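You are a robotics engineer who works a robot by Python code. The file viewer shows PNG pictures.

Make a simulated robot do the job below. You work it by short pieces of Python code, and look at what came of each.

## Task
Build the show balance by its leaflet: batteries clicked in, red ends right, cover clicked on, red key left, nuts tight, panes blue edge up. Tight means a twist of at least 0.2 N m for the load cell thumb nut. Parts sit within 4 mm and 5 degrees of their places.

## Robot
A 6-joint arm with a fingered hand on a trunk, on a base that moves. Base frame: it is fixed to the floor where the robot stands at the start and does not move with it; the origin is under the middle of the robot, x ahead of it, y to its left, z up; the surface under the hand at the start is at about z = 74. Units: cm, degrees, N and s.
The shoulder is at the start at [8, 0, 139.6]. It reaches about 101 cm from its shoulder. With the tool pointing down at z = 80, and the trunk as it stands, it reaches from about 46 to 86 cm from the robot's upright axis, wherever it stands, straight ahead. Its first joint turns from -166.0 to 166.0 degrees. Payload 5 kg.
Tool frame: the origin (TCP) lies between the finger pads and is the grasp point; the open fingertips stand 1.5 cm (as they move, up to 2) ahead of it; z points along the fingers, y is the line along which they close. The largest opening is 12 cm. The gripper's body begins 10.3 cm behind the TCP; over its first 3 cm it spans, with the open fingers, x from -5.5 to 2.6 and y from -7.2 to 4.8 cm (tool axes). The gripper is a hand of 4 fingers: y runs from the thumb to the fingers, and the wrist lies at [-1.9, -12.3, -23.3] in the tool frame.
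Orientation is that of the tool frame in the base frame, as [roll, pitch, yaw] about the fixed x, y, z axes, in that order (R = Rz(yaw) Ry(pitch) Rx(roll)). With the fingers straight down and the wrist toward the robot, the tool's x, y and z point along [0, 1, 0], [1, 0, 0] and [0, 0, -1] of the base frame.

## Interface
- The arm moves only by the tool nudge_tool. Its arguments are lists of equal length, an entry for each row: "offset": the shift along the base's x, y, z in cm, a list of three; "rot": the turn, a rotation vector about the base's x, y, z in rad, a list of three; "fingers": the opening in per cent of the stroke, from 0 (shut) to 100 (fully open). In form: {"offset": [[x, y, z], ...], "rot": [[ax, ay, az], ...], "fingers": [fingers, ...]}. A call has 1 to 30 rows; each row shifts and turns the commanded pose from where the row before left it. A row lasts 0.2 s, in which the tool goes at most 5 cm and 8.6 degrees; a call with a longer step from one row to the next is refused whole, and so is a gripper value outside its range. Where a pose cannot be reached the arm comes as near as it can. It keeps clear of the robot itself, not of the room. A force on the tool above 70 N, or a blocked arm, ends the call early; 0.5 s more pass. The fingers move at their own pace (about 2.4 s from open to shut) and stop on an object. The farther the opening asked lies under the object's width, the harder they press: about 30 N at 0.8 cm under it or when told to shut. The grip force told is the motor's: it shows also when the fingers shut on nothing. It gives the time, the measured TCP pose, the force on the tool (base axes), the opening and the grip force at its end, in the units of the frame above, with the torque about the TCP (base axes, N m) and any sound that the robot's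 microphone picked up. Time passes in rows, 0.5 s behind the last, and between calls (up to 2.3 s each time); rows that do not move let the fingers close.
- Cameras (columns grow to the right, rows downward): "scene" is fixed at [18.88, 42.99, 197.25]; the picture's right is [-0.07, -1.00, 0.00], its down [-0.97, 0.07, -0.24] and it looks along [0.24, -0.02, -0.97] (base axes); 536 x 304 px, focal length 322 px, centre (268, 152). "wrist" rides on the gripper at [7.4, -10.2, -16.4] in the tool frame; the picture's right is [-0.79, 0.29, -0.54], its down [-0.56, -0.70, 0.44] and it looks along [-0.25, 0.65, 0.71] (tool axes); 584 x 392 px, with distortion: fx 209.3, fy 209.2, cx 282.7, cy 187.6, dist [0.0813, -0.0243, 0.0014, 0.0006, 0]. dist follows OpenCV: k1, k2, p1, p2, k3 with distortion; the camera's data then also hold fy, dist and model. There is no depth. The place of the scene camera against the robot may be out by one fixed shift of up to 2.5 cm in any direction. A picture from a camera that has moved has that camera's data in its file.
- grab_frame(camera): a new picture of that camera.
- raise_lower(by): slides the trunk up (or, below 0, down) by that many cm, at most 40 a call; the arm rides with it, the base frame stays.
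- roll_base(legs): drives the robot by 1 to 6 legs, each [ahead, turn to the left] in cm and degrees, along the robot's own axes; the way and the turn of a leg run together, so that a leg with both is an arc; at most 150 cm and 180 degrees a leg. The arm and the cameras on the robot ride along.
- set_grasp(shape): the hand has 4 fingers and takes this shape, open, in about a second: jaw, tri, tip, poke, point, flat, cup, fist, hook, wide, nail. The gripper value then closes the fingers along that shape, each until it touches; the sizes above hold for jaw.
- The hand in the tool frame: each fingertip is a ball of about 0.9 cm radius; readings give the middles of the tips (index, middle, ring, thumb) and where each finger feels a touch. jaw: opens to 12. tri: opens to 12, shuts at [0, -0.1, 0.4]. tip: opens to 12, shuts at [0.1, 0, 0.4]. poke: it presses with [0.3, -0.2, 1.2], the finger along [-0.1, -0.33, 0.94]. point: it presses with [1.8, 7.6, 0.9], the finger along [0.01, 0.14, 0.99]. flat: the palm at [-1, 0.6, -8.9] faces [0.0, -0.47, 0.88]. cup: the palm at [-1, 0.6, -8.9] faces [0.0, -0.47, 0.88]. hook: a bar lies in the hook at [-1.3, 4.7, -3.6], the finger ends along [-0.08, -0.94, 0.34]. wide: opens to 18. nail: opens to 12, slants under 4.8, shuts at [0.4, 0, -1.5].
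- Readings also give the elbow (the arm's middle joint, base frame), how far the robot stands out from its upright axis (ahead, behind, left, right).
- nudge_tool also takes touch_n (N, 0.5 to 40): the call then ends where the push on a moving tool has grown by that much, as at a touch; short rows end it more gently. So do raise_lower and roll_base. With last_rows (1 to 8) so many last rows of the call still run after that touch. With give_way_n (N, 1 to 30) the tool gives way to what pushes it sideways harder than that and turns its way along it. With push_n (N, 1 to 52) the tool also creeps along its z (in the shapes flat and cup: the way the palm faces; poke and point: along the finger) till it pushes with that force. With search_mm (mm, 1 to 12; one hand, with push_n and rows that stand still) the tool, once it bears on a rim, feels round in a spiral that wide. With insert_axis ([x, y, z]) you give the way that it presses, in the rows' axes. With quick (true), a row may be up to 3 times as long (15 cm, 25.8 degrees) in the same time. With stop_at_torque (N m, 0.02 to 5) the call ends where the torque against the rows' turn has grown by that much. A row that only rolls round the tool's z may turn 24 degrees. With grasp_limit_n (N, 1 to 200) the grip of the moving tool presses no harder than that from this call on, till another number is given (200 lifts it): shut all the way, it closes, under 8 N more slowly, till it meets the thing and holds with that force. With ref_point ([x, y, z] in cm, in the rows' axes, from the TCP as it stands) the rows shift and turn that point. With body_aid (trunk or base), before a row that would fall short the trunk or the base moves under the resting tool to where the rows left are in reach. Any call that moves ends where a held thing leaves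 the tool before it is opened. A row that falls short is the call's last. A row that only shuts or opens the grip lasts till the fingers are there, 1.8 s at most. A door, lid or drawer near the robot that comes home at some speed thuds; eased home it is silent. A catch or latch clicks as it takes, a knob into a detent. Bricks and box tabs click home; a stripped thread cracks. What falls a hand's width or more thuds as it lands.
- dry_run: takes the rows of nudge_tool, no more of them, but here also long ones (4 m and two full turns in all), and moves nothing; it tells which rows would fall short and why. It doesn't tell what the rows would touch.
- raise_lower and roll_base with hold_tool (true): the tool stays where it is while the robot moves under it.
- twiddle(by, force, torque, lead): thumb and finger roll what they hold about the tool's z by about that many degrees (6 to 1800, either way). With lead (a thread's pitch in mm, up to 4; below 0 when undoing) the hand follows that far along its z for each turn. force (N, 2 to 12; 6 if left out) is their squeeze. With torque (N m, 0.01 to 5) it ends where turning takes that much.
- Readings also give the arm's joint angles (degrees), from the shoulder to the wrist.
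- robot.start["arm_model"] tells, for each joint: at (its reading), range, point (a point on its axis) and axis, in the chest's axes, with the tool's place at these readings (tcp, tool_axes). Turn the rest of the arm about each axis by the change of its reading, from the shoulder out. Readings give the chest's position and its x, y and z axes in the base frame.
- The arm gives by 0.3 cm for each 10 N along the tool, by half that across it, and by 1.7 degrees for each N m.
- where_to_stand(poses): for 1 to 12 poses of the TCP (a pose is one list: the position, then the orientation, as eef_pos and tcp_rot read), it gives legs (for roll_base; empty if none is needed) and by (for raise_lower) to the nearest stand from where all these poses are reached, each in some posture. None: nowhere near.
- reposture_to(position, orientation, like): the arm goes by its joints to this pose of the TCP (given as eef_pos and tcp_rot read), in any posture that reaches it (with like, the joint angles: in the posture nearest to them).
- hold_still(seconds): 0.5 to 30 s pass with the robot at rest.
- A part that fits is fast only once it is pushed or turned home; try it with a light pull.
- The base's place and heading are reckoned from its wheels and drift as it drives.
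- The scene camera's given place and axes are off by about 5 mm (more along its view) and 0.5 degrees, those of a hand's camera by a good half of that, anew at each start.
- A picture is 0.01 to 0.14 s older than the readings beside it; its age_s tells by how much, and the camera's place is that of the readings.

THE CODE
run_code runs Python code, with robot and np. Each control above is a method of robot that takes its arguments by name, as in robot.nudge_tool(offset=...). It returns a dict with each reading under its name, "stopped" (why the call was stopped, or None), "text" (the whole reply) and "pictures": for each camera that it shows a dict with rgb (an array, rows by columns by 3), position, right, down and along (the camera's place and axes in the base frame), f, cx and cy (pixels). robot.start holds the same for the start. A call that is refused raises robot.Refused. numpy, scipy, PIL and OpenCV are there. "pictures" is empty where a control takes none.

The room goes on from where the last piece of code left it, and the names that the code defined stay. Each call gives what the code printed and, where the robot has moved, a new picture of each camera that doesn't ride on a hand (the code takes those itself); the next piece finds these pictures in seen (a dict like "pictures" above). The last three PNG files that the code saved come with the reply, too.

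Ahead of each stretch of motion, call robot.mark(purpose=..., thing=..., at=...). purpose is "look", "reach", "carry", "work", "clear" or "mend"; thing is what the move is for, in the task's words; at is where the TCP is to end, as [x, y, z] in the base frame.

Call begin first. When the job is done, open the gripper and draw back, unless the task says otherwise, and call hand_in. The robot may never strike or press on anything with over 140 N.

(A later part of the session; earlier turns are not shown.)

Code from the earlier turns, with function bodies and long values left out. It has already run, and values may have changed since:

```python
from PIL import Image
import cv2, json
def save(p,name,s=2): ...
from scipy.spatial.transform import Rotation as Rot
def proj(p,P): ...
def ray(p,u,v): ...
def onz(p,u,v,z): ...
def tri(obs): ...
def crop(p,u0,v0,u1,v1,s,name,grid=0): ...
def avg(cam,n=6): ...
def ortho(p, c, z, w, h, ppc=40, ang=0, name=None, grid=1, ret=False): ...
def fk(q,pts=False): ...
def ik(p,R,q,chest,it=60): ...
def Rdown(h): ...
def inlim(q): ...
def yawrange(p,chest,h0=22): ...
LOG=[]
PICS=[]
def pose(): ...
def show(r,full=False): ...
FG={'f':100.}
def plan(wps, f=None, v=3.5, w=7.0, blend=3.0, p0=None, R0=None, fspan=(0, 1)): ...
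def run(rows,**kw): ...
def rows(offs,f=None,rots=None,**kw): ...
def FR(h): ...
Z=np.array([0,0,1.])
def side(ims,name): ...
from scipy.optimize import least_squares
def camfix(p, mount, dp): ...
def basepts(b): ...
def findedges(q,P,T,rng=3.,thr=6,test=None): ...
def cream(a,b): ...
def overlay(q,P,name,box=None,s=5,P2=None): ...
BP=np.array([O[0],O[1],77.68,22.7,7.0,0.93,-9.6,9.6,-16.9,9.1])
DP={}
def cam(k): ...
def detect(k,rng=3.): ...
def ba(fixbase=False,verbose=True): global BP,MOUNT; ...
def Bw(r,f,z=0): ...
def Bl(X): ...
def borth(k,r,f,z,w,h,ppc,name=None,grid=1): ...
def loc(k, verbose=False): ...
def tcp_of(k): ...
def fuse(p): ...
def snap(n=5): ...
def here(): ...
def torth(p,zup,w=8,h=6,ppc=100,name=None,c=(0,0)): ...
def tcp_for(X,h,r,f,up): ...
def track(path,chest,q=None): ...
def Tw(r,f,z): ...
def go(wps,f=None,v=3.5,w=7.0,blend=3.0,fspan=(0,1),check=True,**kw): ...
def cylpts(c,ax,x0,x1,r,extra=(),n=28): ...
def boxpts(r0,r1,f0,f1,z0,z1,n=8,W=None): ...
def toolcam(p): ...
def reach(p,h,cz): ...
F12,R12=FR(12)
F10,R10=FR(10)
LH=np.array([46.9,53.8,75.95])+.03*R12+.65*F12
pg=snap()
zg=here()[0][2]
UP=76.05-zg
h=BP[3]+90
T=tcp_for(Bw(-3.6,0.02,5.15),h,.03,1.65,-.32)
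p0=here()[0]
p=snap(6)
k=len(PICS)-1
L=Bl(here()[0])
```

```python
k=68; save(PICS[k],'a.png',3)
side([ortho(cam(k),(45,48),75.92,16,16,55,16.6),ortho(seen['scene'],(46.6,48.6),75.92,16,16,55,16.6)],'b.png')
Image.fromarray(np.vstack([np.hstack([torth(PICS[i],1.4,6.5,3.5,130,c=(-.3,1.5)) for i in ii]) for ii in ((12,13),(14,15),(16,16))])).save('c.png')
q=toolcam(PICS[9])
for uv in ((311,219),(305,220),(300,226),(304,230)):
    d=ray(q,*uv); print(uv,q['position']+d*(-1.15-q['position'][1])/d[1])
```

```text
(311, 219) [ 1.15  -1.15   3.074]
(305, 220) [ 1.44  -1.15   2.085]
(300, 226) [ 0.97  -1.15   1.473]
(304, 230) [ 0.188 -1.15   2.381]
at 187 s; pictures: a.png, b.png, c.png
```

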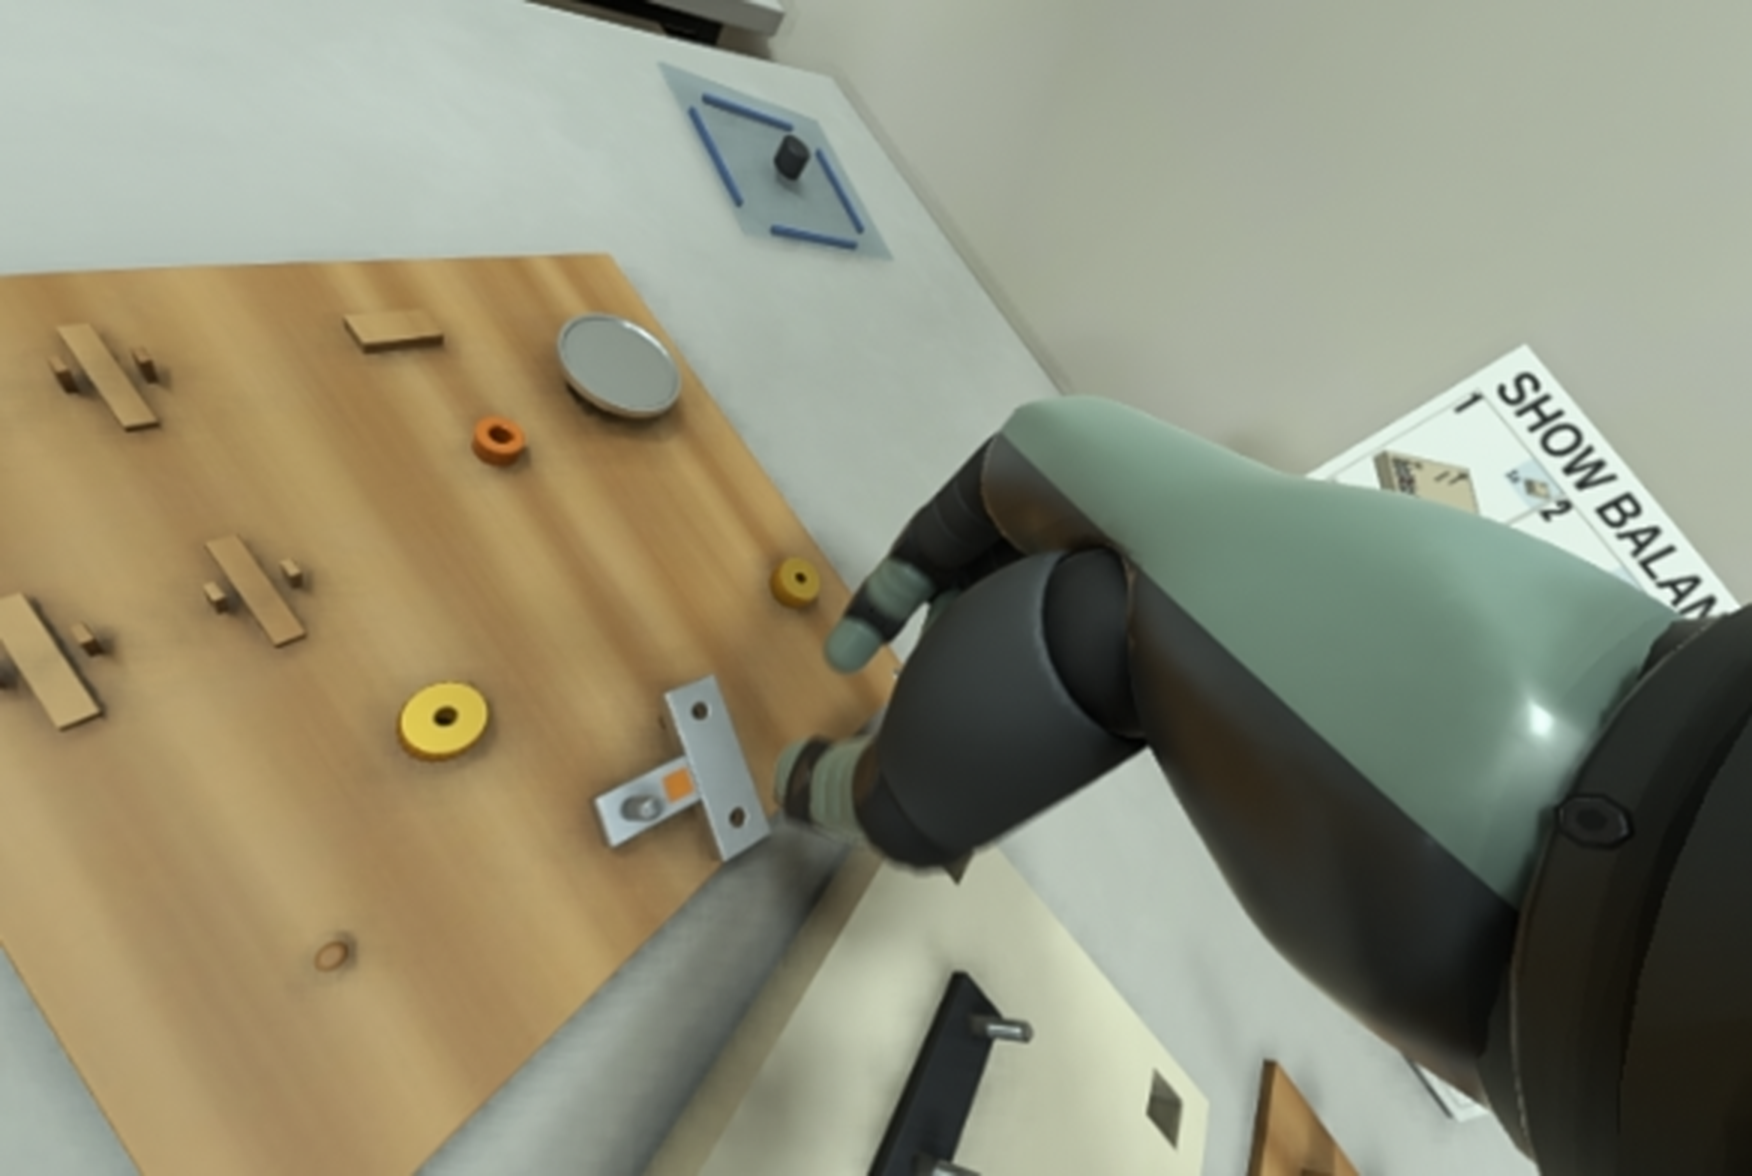

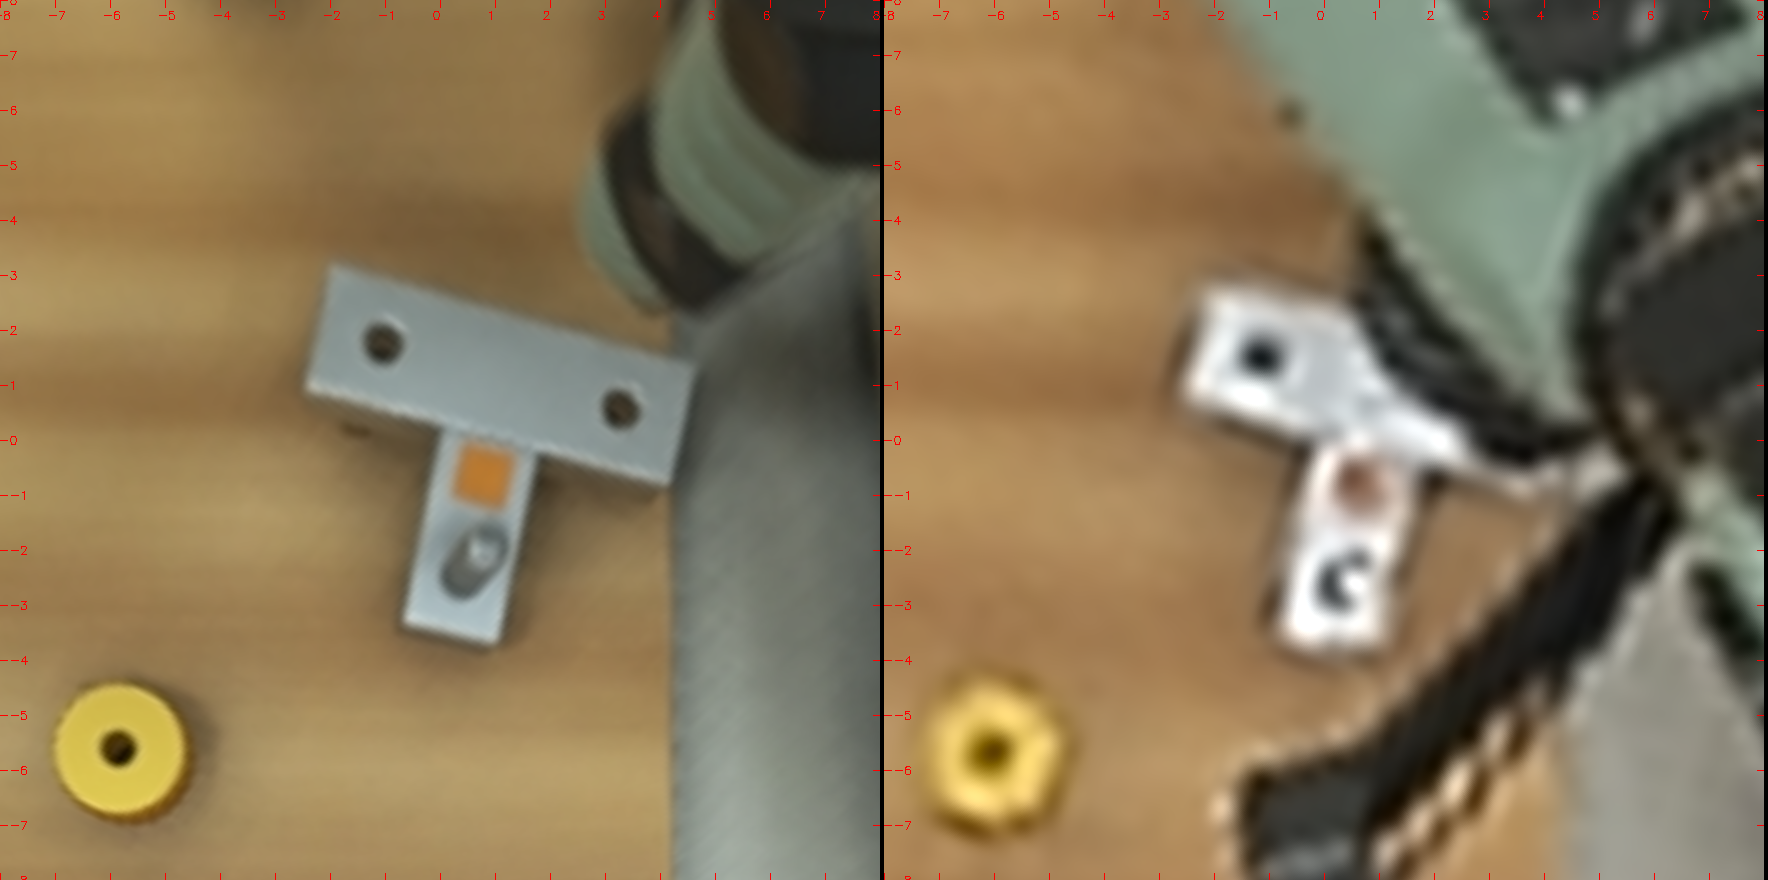

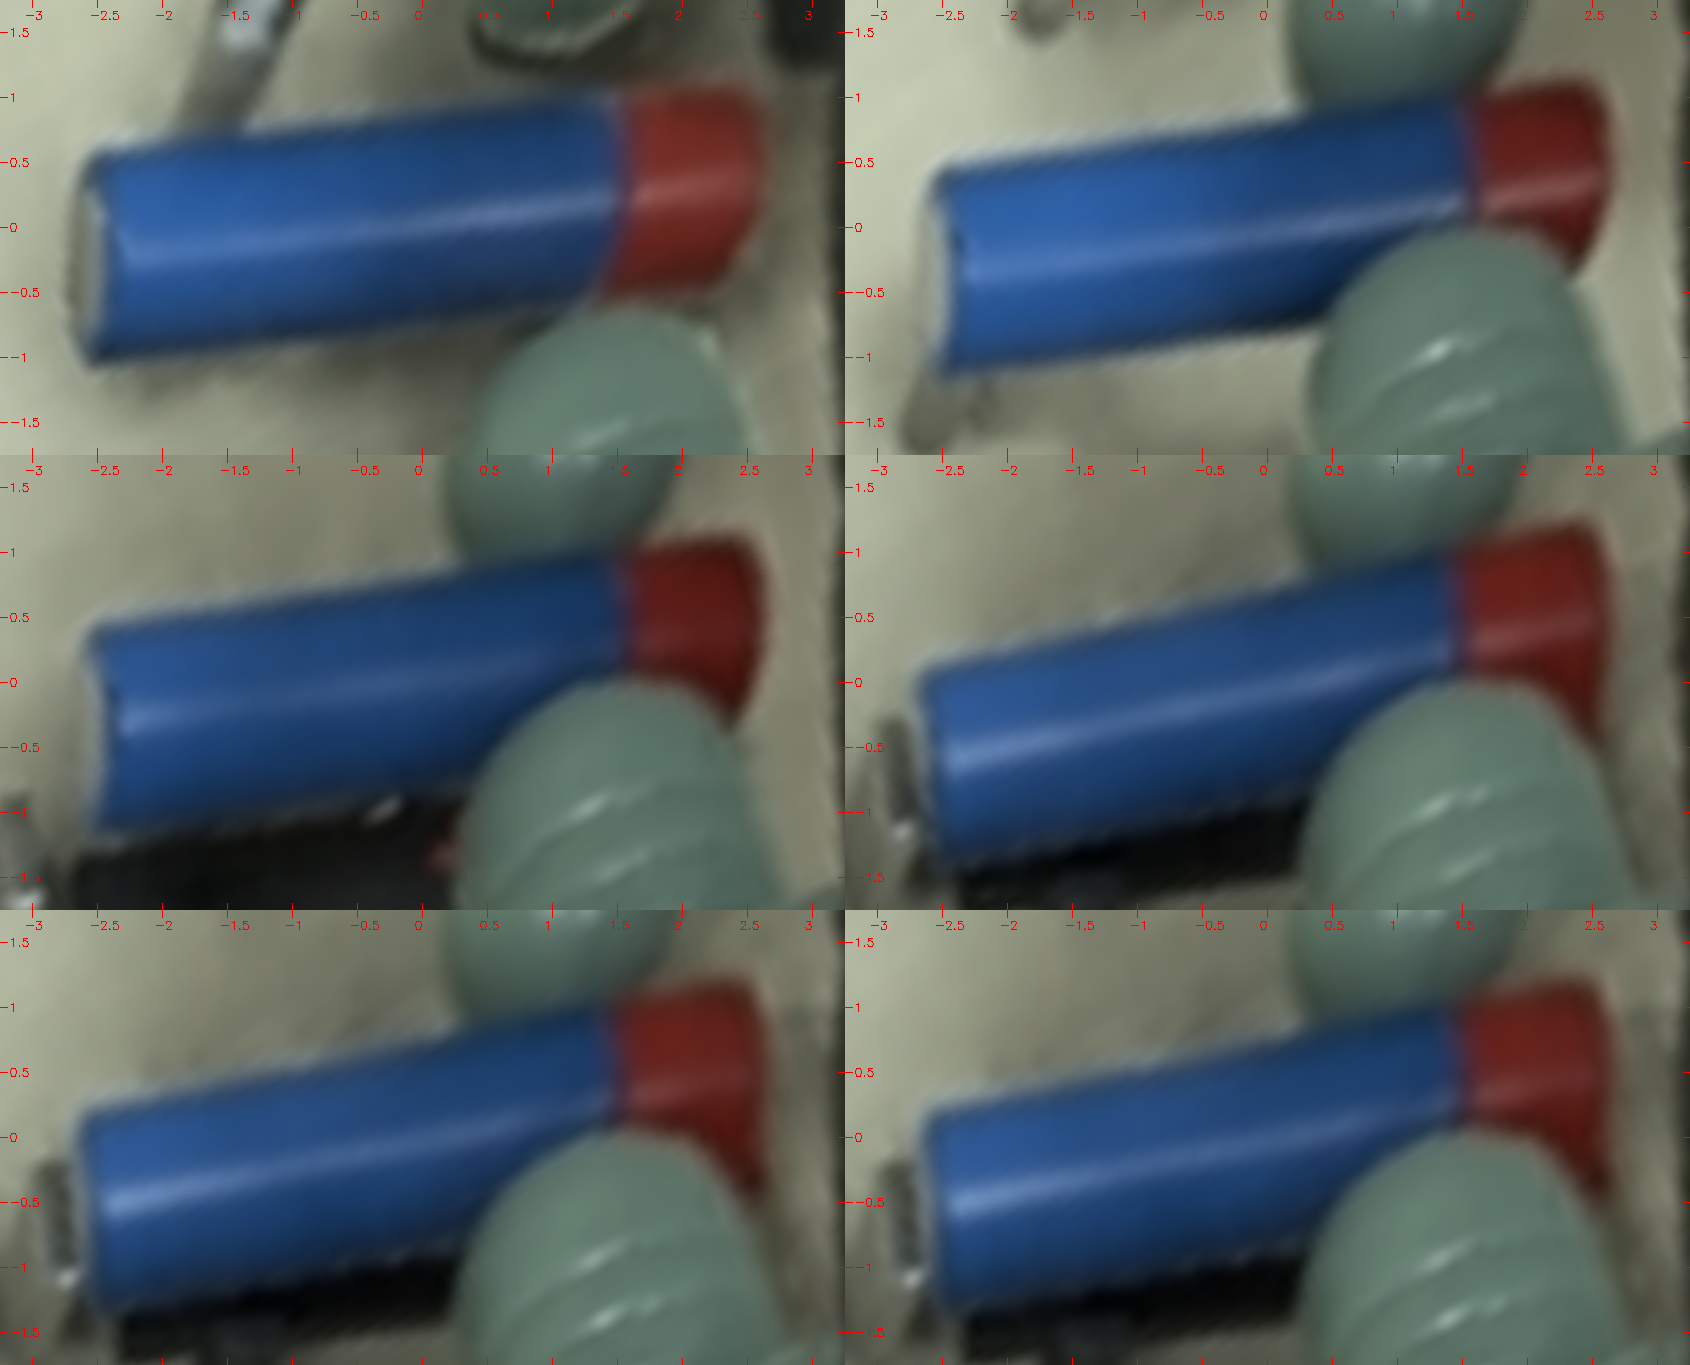

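```python
import inspect
q=cam(68)
save(PICS[68],'a.png',2)
ortho(q,(45,48),75.92,18,14,60,16.6,'b.png')
print(q['position'], PICS[68]['tp'])
u=proj(q,np.array([46.4,47.2,75.5])); print(u)
crop(PICS[68],int(u[0])-60,int(u[1])-50,int(u[0])+60,int(u[1])+50,8,'c.png',10)
```

```text
[ 34.423  45.974 100.921] [46.954 47.214 84.286]
[237.5  255.12]
at 187 s; pictures: a.png, b.png, c.png
```

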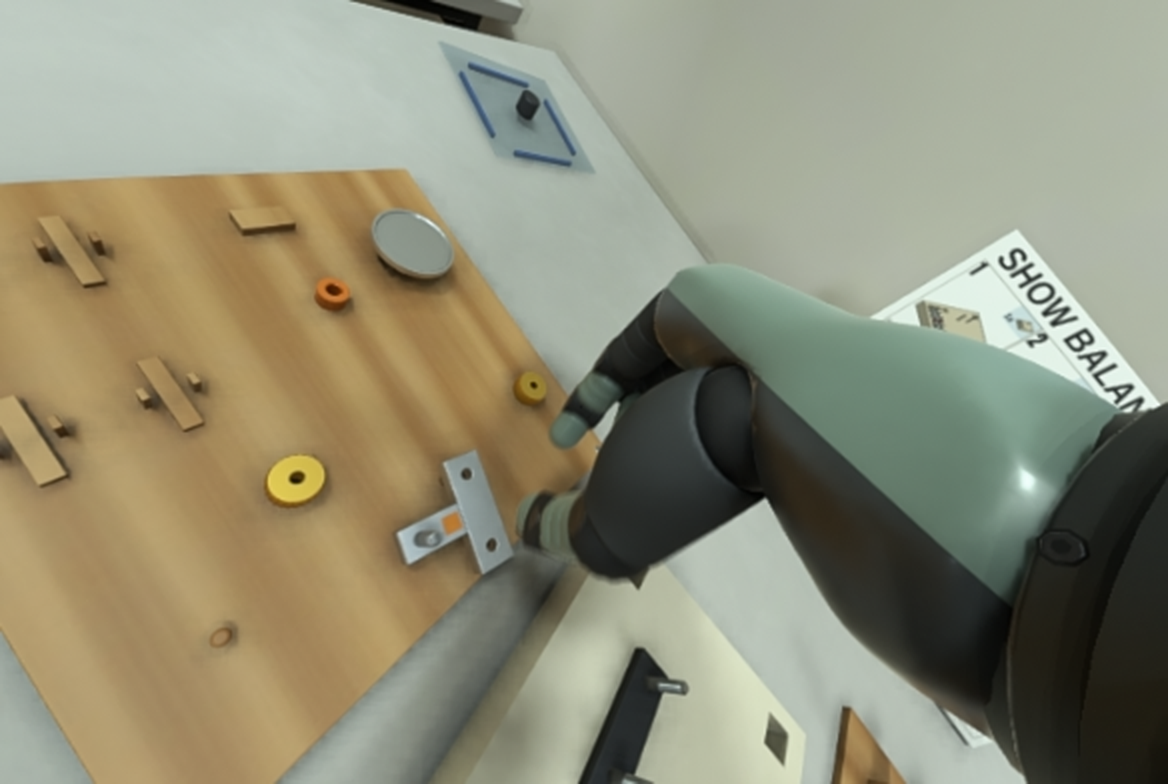

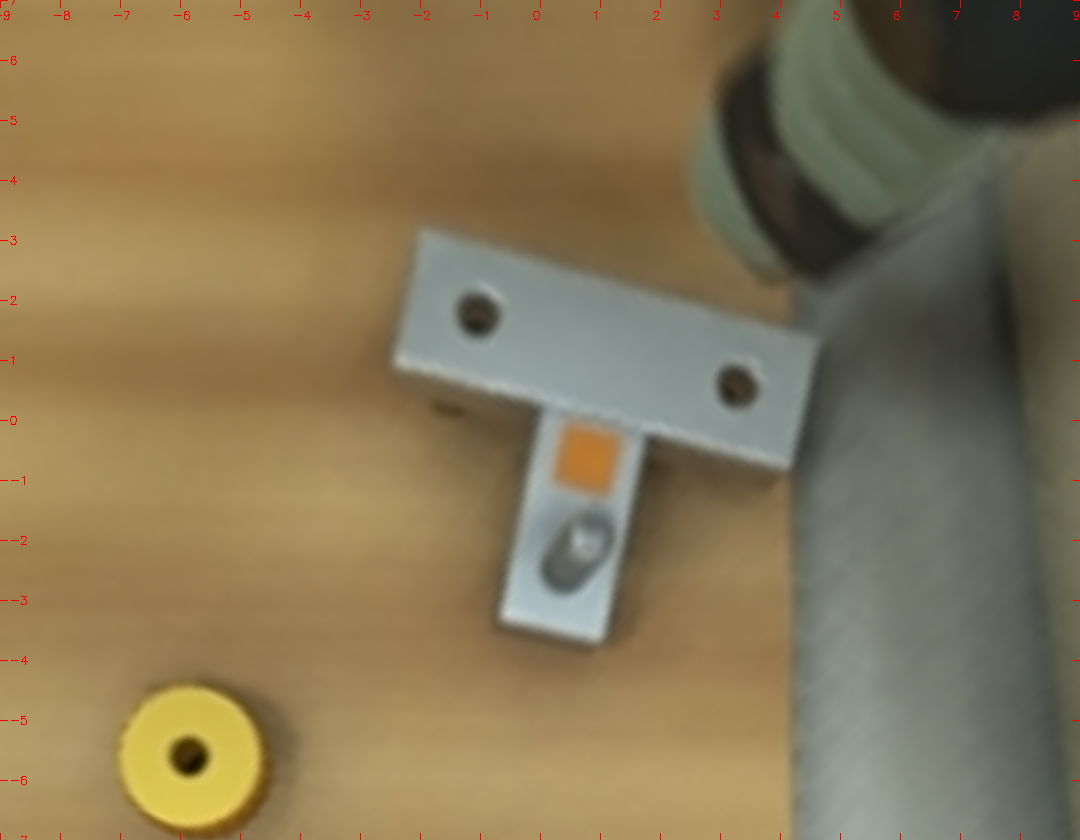

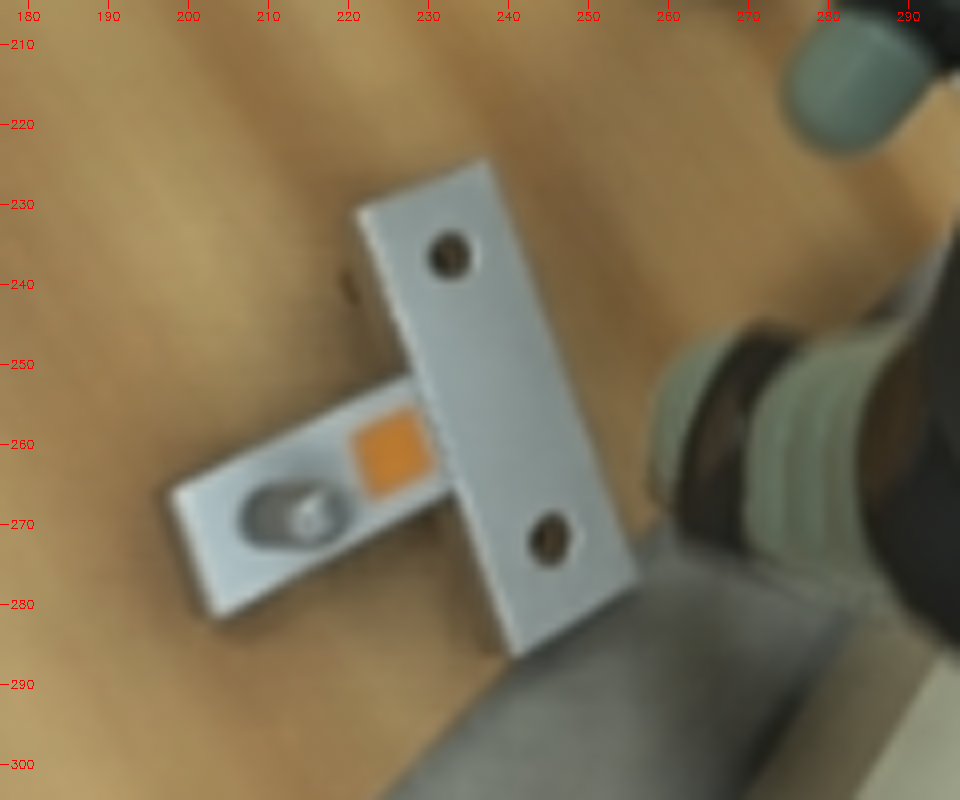

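```python
for k in range(56,69):
    p=PICS[k]; R=p['tR']; print(k,p['tp'].round(2),'h %.0f'%np.degrees(np.arctan2(R[1,1],R[0,1])), k in DP)
ims=[]
for k in (64,65,66,67):
    ims.append(cv2.resize(PICS[k]['rgb'],None,fx=1.3,fy=1.3,interpolation=cv2.INTER_CUBIC))
Image.fromarray(np.vstack([np.hstack(ims[:2]),np.hstack(ims[2:])])).save('a.png')
```

```text
56 [38.85 45.14 78.29] h 97 True
57 [38.71 45.15 74.28] h 97 False
58 [38.57 45.06 74.21] h 97 False
59 [38.55 45.05 77.41] h 97 False
60 [49.73 34.37 81.33] h 111 True
61 [49.63 34.54 80.92] h 111 True
62 [49.69 34.46 79.91] h 111 True
63 [49.59 34.5  77.78] h 111 True
64 [49.53 34.38 83.98] h 111 True
65 [45.87 53.51 80.9 ] h 10 False
66 [46.06 53.6  76.37] h 10 False
67 [46.15 53.76 80.69] h 10 False
68 [46.95 47.21 84.29] h 42 True
at 187 s; pictures: a.png
```

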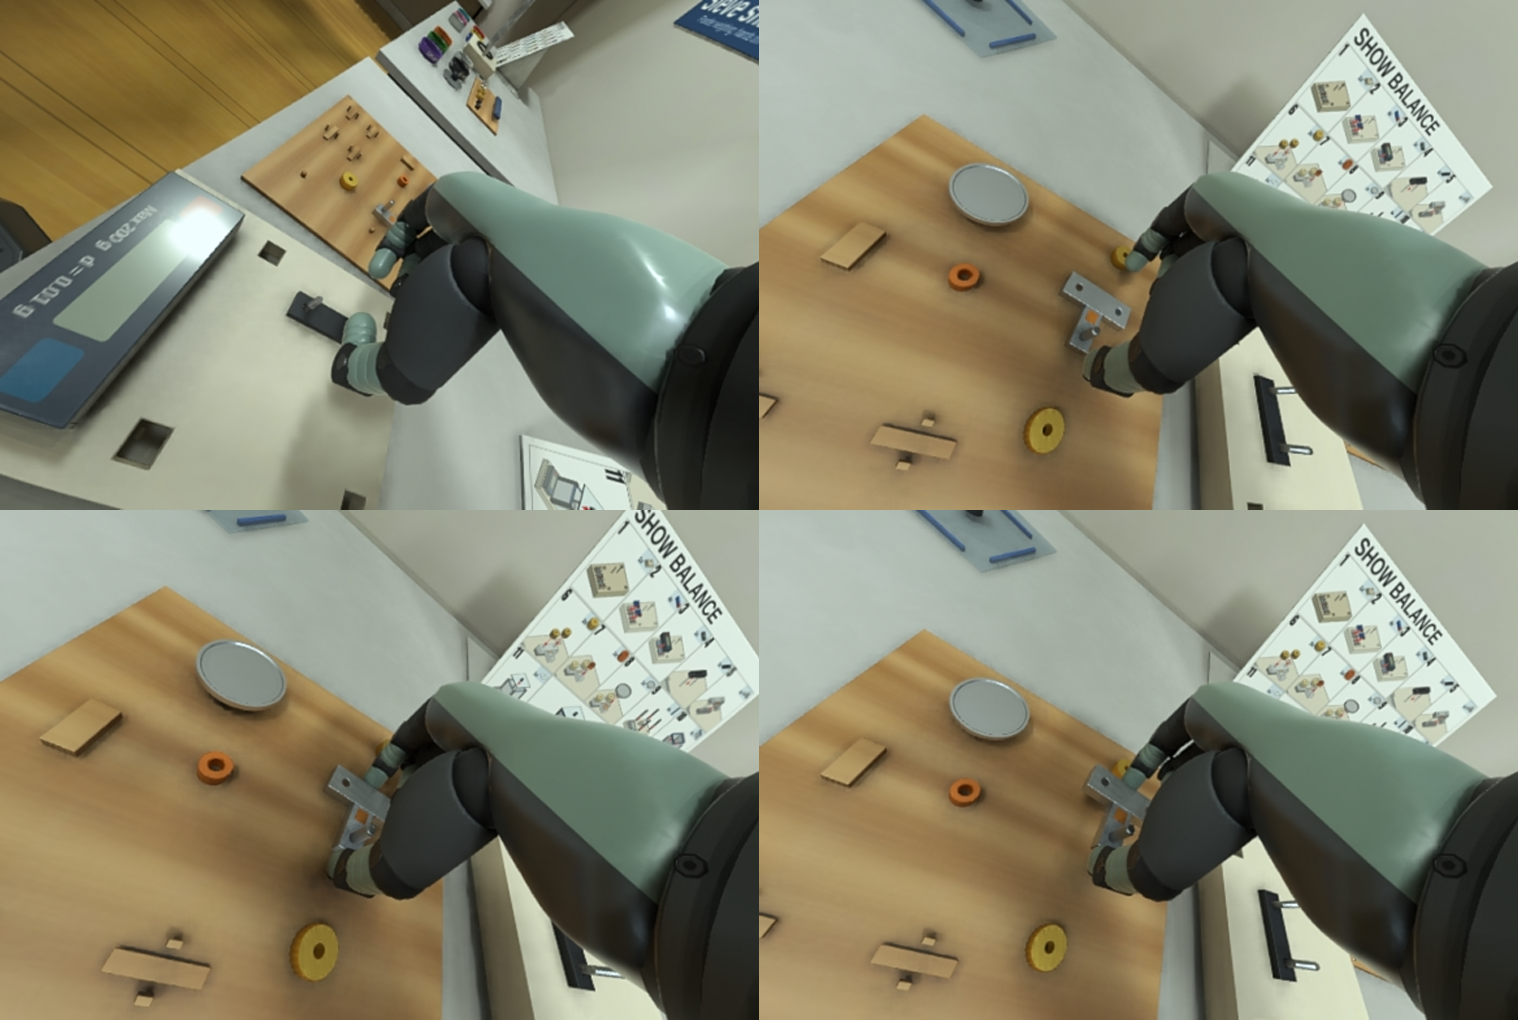

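```python
def cr(k,X,hw=45,hh=40,s=8):
    q=cam(k); u=proj(q,np.array(X)); u0,v0=int(u[0])-hw,int(u[1])-hh
    u0=max(0,u0);v0=max(0,v0)
    crop(PICS[k],u0,v0,u0+2*hw,v0+2*hh,s,'t.png',10); return np.array(Image.open('t.png'))
side([cr(65,[46.5,53.6,75.6]),cr(66,[46.5,53.6,75.6])],'a.png')
side([cr(67,[46.5,53.6,80.]),cr(64,[46.5,53.6,75.6])],'b.png')
side([cr(56,[46.5,53.6,75.6]),cr(55,[46.5,53.6,75.6])],'c.png')
```

```text
at 187 s; pictures: b.png, t.png, c.png
```

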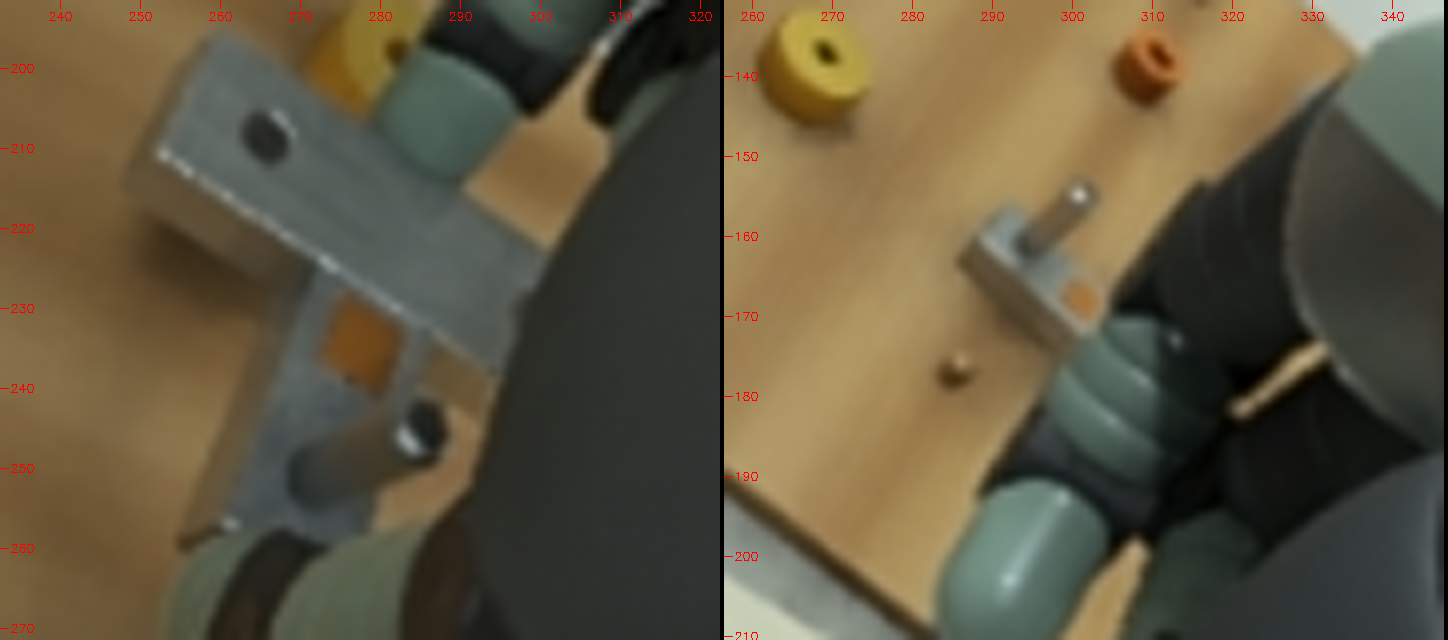

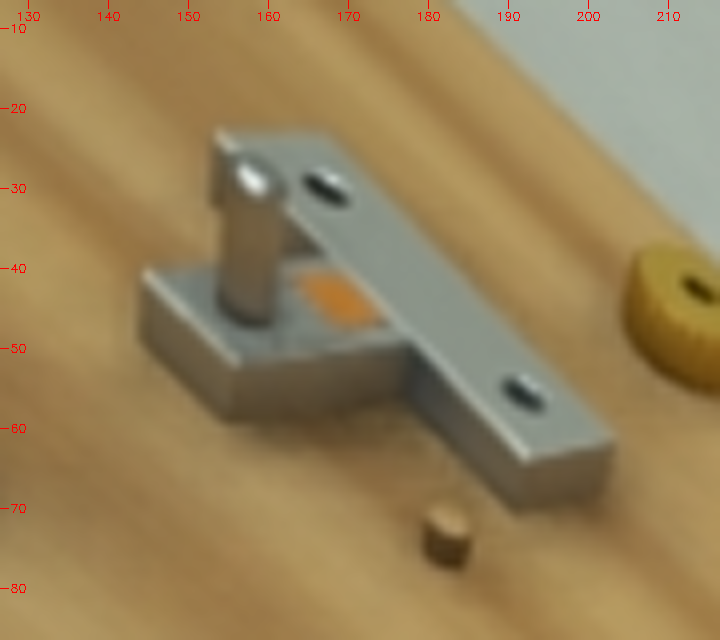

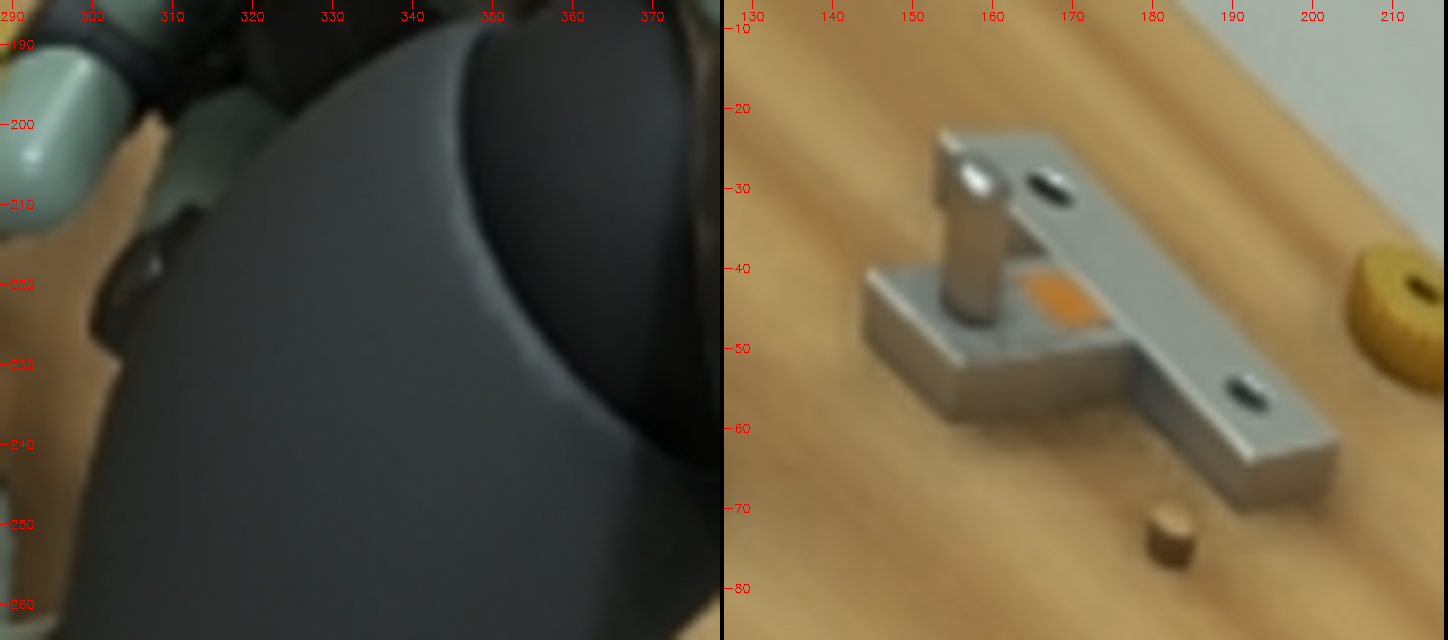

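```python
for r in LOG:
    t=[l for l in r['text'].split('\n') if l.startswith('touch')]
    sh=[l for l in r['text'].split('\n') if l.startswith('shape')]
    if t:
        ft=np.round(r['fingertips'],2).tolist()
        print('t%.1f'%r['time_s'],sh[0][7:],'w',r['grip_width'],'gf',r['grasp_force'],'Fz',r['force'][2],ft[0],ft[3],t[0])
```

```text
t6.8 tip w 2.47 gf 11.7 Fz 0.6 [0.22, 1.49, 0.35] [-0.02, -1.42, 0.07] touch: [[0.54, 0.92, 0.29], -, -, [0.28, -0.75, 0.29]]
t8.5 tip w 1.6 gf 5.4 Fz -0.4 [0.2, 1.62, 0.37] [0.11, -1.39, 0.26] touch: [[0.12, 0.79, 0.35], -, -, [0.13, -0.57, 0.41]]
t16.4 nail w 2.39 gf 0.1 Fz 13.3 [0.36, 1.74, -1.65] [0.33, -2.25, -1.69] touch: [[0.24, 4.97, -2.38], -, -, -]
t17.5 nail w 2.5 gf 0.0 Fz 3.7 [0.32, 2.09, -1.5] [0.33, -2.25, -1.69] touch: [[-0.02, 5.3, -2.44], -, -, -]
t23.1 nail w 1.09 gf 4.9 Fz 3.5 [0.5, 1.32, -1.59] [0.29, -1.53, -1.64] touch: [[0.65, 0.9, -1.16], -, -, [0.4, -0.79, -1.48]]
t24.6 nail w 1.07 gf 5.7 Fz 0.4 [0.46, 1.24, -1.49] [0.29, -1.53, -1.64] touch: [[0.34, 0.6, -1.61], -, -, [0.31, -0.76, -1.52]]
t26.6 nail w 1.07 gf 5.0 Fz 0.3 [0.46, 1.24, -1.49] [0.29, -1.53, -1.64] touch: [[0.38, 0.57, -1.49], -, -, [0.45, -0.86, -1.47]]
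t28.2 nail w 1.04 gf 4.7 Fz 1.6 [0.52, 1.28, -1.52] [0.29, -1.53, -1.64] touch: [[0.4, 0.62, -1.49], -, -, [0.28, -0.77, -1.52]]
t30.0 nail w 1.03 gf 5.1 Fz 0.7 [0.54, 1.32, -1.53] [0.29, -1.53, -1.64] touch: [[0.42, 0.56, -1.45], -, -, [0.23, -0.79, -1.54]]
t42.8 nail w 2.31 gf 0.0 Fz 1.4 [0.37, 2.14, -1.36] [0.3, -2.18, -1.7] touch: [-, -, -, [-0.03, -4.41, -1.34]]
t55.3 tip w 4.38 gf 5.5 Fz -0.8 [0.05, 3.08, 0.49] [-0.01, -3.39, 0.37] touch: [[0.02, 2.41, 0.5], -, -, [0.04, -2.61, 0.44]]
t56.6 tip w 4.38 gf 5.7 Fz -0.7 [0.05, 3.08, 0.49] [-0.01, -3.39, 0.37] touch: [[0.03, 2.45, 0.52], -, -, [-0.04, -2.66, 0.43]]
t60.6 tip w 4.41 gf 5.9 Fz -0.6 [0.05, 3.08, 0.49] [-0.01, -3.39, 0.37] touch: [[0.02, 2.35, 0.46], -, -, [-0.02, -2.56, 0.43]]
t62.2 tip w 4.35 gf 5.8 Fz 1.5 [-0.03, 3.02, 0.54] [-0.01, -3.39, 0.37] touch: [[0.03, 2.53, 0.56], -, -, [-0.04, -2.68, 0.41]]
t80.0 tip w 4.83 gf 5.7 Fz 0.2 [0.0, 3.2, 0.43] [0.09, -3.36, 0.24] touch: [[0.03, 2.57, 0.42], -, -, [-0.04, -2.48, 0.28]]
t81.2 tip w 4.83 gf 5.8 Fz 0.7 [0.0, 3.2, 0.43] [0.09, -3.36, 0.24] touch: [[0.09, 2.45, 0.42], -, -, [-0.05, -2.51, 0.25]]
t84.8 tip w 4.83 gf 6.2 Fz -0.5 [0.0, 3.2, 0.43] [0.09, -3.36, 0.24] touch: [[-0.04, 2.51, 0.36], -, -, [0.06, -2.54, 0.33]]
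t86.4 tip w 4.86 gf 6.4 Fz -0.1 [0.0, 3.2, 0.43] [0.11, -3.35, 0.25] touch: [[0.01, 2.69, 0.45], -, -, [0.13, -2.64, 0.39]]
t114.5 tip w 4.65 gf 5.9 Fz 0.2 [0.02, 3.16, 0.53] [-0.04, -3.3, 0.36] touch: [[0.03, 2.65, 0.59], -, -, [0.03, -2.56, 0.37]]
t116.2 tip w 4.65 gf 6.7 Fz 0.6 [0.02, 3.16, 0.53] [-0.04, -3.3, 0.36] touch: [[-0.02, 2.56, 0.56], -, -, [0.05, -2.52, 0.46]]
t121.9 tip w 4.75 gf 5.6 Fz -0.2 [0.02, 3.16, 0.53] [-0.01, -3.29, 0.28] touch: [[-0.02, 2.6, 0.39], -, -, [0.03, -2.58, 0.26]]
t123.6 tip w 4.75 gf 6.1 Fz 0.6 [0.02, 3.16, 0.53] [-0.18, -3.24, 0.38] touch: [[0.03, 2.47, 0.38], -, -, [-0.05, -2.53, 0.41]]
t138.1 tip w 4.96 gf 15.0 Fz 0.6 [0.04, 3.47, 0.53] [-0.04, -3.6, 0.37] touch: [[-0.03, 2.84, 0.47], -, -, [-0.06, -2.88, 0.37]]
t139.6 tip w 4.93 gf 15.1 Fz -0.7 [0.04, 3.47, 0.53] [-0.04, -3.6, 0.37] touch: [[-0.02, 2.79, 0.5], -, -, [-0.01, -2.82, 0.4]]
t142.4 tip w 4.93 gf 15.5 Fz -0.2 [0.04, 3.47, 0.53] [-0.04, -3.6, 0.37] touch: [[0.02, 2.81, 0.45], -, -, [-0.03, -2.89, 0.38]]
t145.5 tip w 4.94 gf 22.1 Fz 2.4 [0.06, 3.3, 0.35] [-0.12, -3.67, 0.24] touch: [[-0.03, 2.78, 0.39], -, -, [-0.08, -2.89, 0.28]]
t147.2 tip w 4.9 gf 21.9 Fz -0.9 [0.06, 3.3, 0.35] [-0.12, -3.67, 0.24] touch: [[0.04, 2.73, 0.51], -, -, [-0.08, -2.88, 0.27]]
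t157.4 nail w 3.16 gf 0.1 Fz 2.1 [0.27, 2.48, -1.54] [0.35, -2.6, -1.74] touch: [[0.83, 1.98, -0.61], -, -, -]
t159.6 nail w 1.87 gf 4.9 Fz 3.8 [0.45, 1.72, -1.43] [0.32, -2.03, -1.72] touch: [[0.29, 0.99, -1.04], -, -, [0.38, -1.19, -1.42]]
t161.1 nail w 1.71 gf 5.6 Fz 0.3 [0.45, 1.72, -1.43] [0.32, -2.03, -1.72] touch: [[0.34, 0.98, -1.18], -, -, [0.35, -1.27, -1.28]]
t164.1 nail w 1.65 gf 4.8 Fz 0.1 [0.51, 1.6, -1.49] [0.23, -2.1, -1.62] touch: [[0.08, 0.9, -1.05], -, -, [0.34, -1.38, -1.2]]
t165.8 nail w 1.61 gf 4.7 Fz -0.8 [0.51, 1.6, -1.49] [0.23, -2.1, -1.62] touch: [[0.11, 0.91, -1.0], -, -, [0.36, -1.39, -1.25]]
t168.2 nail w 1.67 gf 5.1 Fz 0.4 [0.51, 1.6, -1.49] [0.23, -2.1, -1.62] touch: [[0.06, 0.91, -0.99], -, -, [0.28, -1.32, -1.21]]
t170.6 nail w 1.68 gf 4.9 Fz 1.2 [0.51, 1.6, -1.49] [0.27, -1.97, -1.63] touch: [[0.28, 0.91, -1.08], [-1.7, 0.0, -3.86], -, [0.38, -1.33, -1.15]]
t182.6 tip w 7.02 gf 0.0 Fz 1.2 [-0.01, 4.36, 0.48] [-0.11, -4.49, 0.4] touch: [[0.37, 4.83, 1.52], -, -, [0.39, -5.12, 1.48]]
t183.7 tip w 5.49 gf 3.5 Fz 3.3 [-0.03, 3.6, 0.49] [-0.01, -3.81, 0.37] touch: [[0.2, 3.57, 1.33], -, -, [0.32, -3.76, 1.08]]
t185.2 tip w 5.28 gf 10.0 Fz -1.1 [0.0, 3.45, 0.51] [-0.02, -3.76, 0.3] touch: [[0.0, 2.78, 0.41], -, -, [-0.01, -2.89, 0.27]]
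at 187 s; pictures: none, as the robot has not moved
```

```python
def cr2(k,box,s=9):
    crop(PICS[k],*box,s,'t.png',10); return np.array(Image.open('t.png'))
side([cr2(66,(240,188,315,272)),cr2(67,(240,188,315,272))],'a.png')
side([cr2(65,(222,185,302,275)),cr2(68,(190,215,270,295))],'b.png')
import os; os.remove('t.png')
```

```text
at 187 s; pictures: a.png, b.png
```

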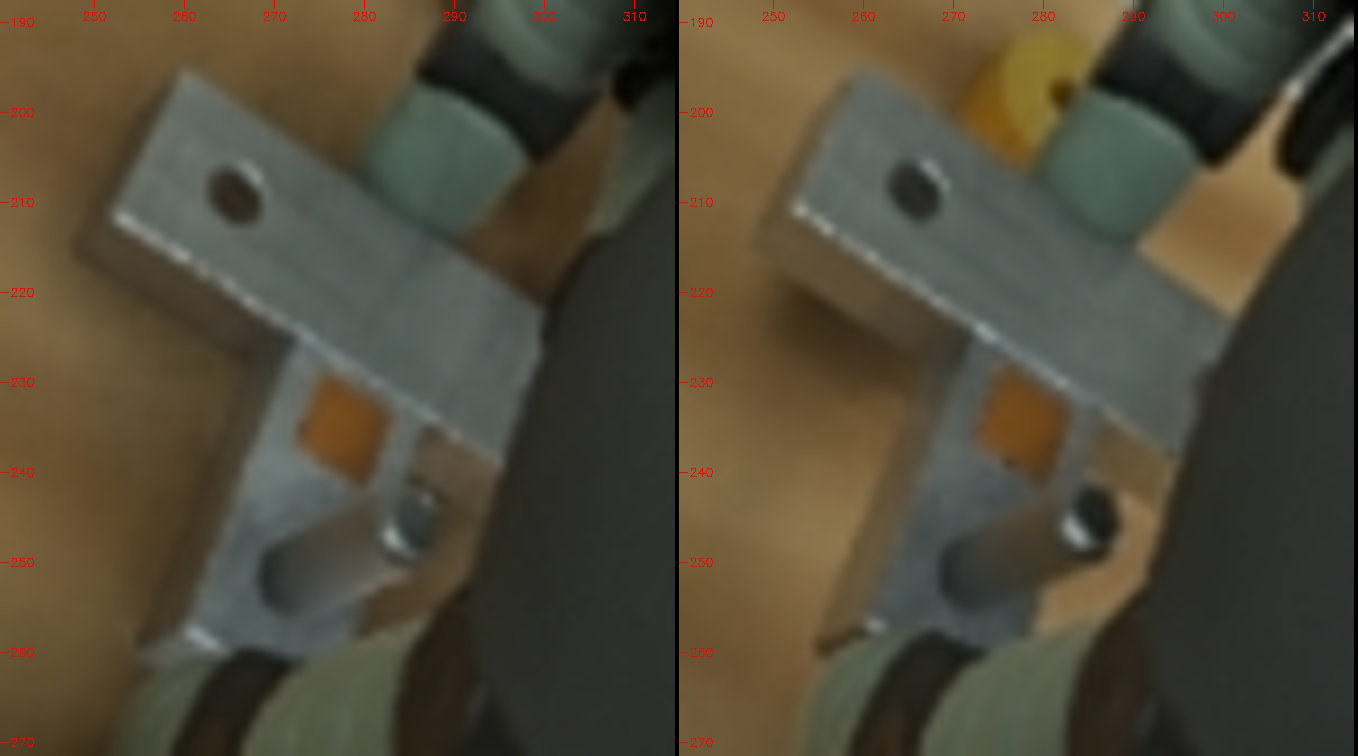

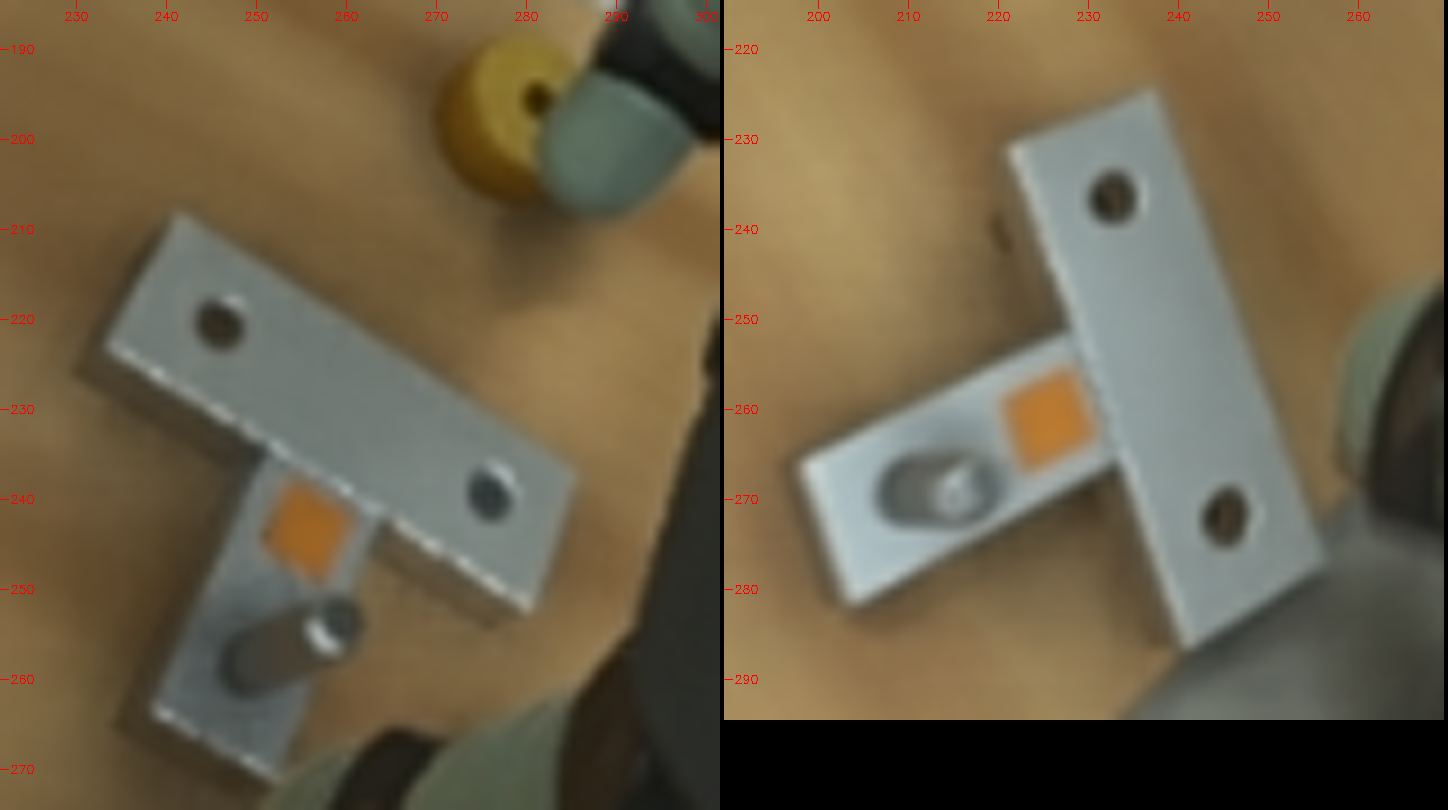

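```python
def cellpts(g):
    L,W,T,SW,SL,PY,PH=g
    return dict(blt=(-L,W,0),flt=(-L,-W,0),brt=(L,W,0),frt=(L,-W,0),flb=(-L,-W,-T),frb=(L,-W,-T),brb=(L,W,-T),hl=(-2.2,0,0),hr=(2.2,0,0),
      slt=(-SW,-SL,0),srt=(SW,-SL,0),slb=(-SW,-SL,-T),srb=(SW,-SL,-T),pt=(0,-PY,PH),pb=(0,-PY,0))
O56=dict(slt=(144.6,40.25),srt=(156.25,52.1),srb=(155.5,59),slb=(144,48.4),frt=(192.4,64.25),frb=(191.5,70.6),brt=(203.6,61.5),brb=(202.5,68.6),flt=(153.75,22.75),blt=(167.1,23),hl=(167.25,30.1),hr=(191.75,55.75),pt=(158.4,28.75),pb=(157.5,45))
O65=dict(blt=(241.5,207.8),flt=(233.05,223.05),flb=(229.6,226.2),brt=(285.7,237.05),frt=(280.5,252.7),hl=(245.9,220.5),hr=(275.9,239.2),slt=(238.2,263.6),slb=(234.3,265.6),pt=(258.7,253.8),pb=(249.05,258.4))
O68=dict(blt=(237.5,224.3),flt=(220.8,230.9),frt=(240.8,286.9),brt=(256.4,276.7),hl=(232.7,236.4),hr=(245.3,271.9),slt=(197.7,265.9),srt=(203.3,282.05),pt=(216.4,268.9),pb=(210.4,269.2))
def cellT(x): # x: pos(3), heading, pitch(about bar), roll(about stem)
    F,R=FR(x[3]); M=np.c_[R,F,Z]@Rot.from_euler('xy',x[4:6],degrees=True).as_matrix(); return np.array(x[:3]),M
def cres(k,O,g,x):
    P=cellpts(g); c,M=cellT(x); q=cam(k) if isinstance(k,int) else k
    return np.concatenate([proj(q,c+M@np.array(P[n]))-O[n] for n in O])
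def res(v):
    g=v[:7]; x=np.r_[v[7:11],0,0]; x2=x.copy(); x2[:3]+=v[11:14]
    return np.r_[cres(56,O56,g,x2),cres(65,O65,g,x),v[11:14]/.1*.5]
s=least_squares(res,[3.4,1.1,1.1,.9,4.6,3.6,2.3,47.8,53.9,75.9,10,0,0,0]); print(s.x.round(2),np.sqrt(np.mean(s.fun**2)))
G=s.x[:7]
s2=least_squares(lambda x:cres(68,O68,G,x),[46.4,47.3,76.2,1,0,0]); print(s2.x.round(2),np.sqrt(np.mean(s2.fun**2)))
c,M=cellT(s2.x)
for n,p in cellpts(G).items(): print(n,(c+M@np.array(p)).round(2))
```

```text
[  1.53   0.25   0.68   1.02   1.63   1.4    0.33  40.89  56.72  87.01
  44.51 -16.15 -10.1   -1.36] 16.75520992899955
[39.12 46.36 91.11 31.81 38.21 47.87] 6.179566463757947
blt [38.81 47.24 92.35]
flt [38.35 47.23 92.14]
brt [39.89 45.5  90.08]
frt [39.43 45.49 89.87]
flb [38.5  47.79 91.78]
frb [39.58 46.04 89.52]
brb [40.04 46.06 89.72]
hl [38.34 47.62 92.74]
hr [39.9  45.11 89.48]
slt [37.28 46.91 91.19]
srt [38.01 45.74 89.68]
slb [37.43 47.46 90.84]
srb [38.15 46.3  89.32]
pt [37.78 46.06 90.7 ]
pb [37.85 46.33 90.53]
at 187 s; pictures: none, as the robot has not moved
```

```python
def res(v):
    g=v[:7]; x=np.r_[v[7:11],0,0]; x2=x.copy(); x2[:3]+=v[11:14]
    return np.r_[cres(55,O56,g,x2),cres(65,O65,g,x),v[11:14]/.1*.5]
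s=least_squares(res,[3.4,1.1,1.1,.9,4.6,3.6,2.3,47.8,53.9,75.9,10,0,0,0]); print(s.x.round(2),np.sqrt(np.mean(s.fun**2)))
G=s.x[:7]
s2=least_squares(lambda x:cres(68,O68,G,x),[46.4,47.3,76.2,1,0,0]); print(s2.x.round(2),np.sqrt(np.mean(s2.fun**2)))
c,M=cellT(s2.x)
for n,p in cellpts(G).items(): print(n,(c+M@np.array(p)).round(2))
```

```text
[ 3.39  1.08  1.08  0.88  4.57  3.58  2.15 47.75 53.97 75.97 10.22  0.02
  0.   -0.03] 0.27441378195528665
[46.17 47.21 76.46  5.47  3.85  8.24] 0.18811929961400892
blt [46.93 50.64 77.02]
flt [44.77 50.45 76.87]
brt [47.57 43.96 76.04]
frt [45.41 43.77 75.9 ]
flb [44.83 50.61 75.8 ]
frb [45.47 43.93 74.83]
brb [47.62 44.12 74.98]
hl [45.96 49.37 76.77]
hr [46.38 45.04 76.14]
slt [41.54 47.68 76.28]
srt [41.71 45.95 76.03]
slb [41.6  47.84 75.21]
srb [41.77 46.11 74.96]
pt [42.49 46.58 78.34]
pb [42.61 46.9  76.22]
at 187 s; pictures: none, as the robot has not moved
```

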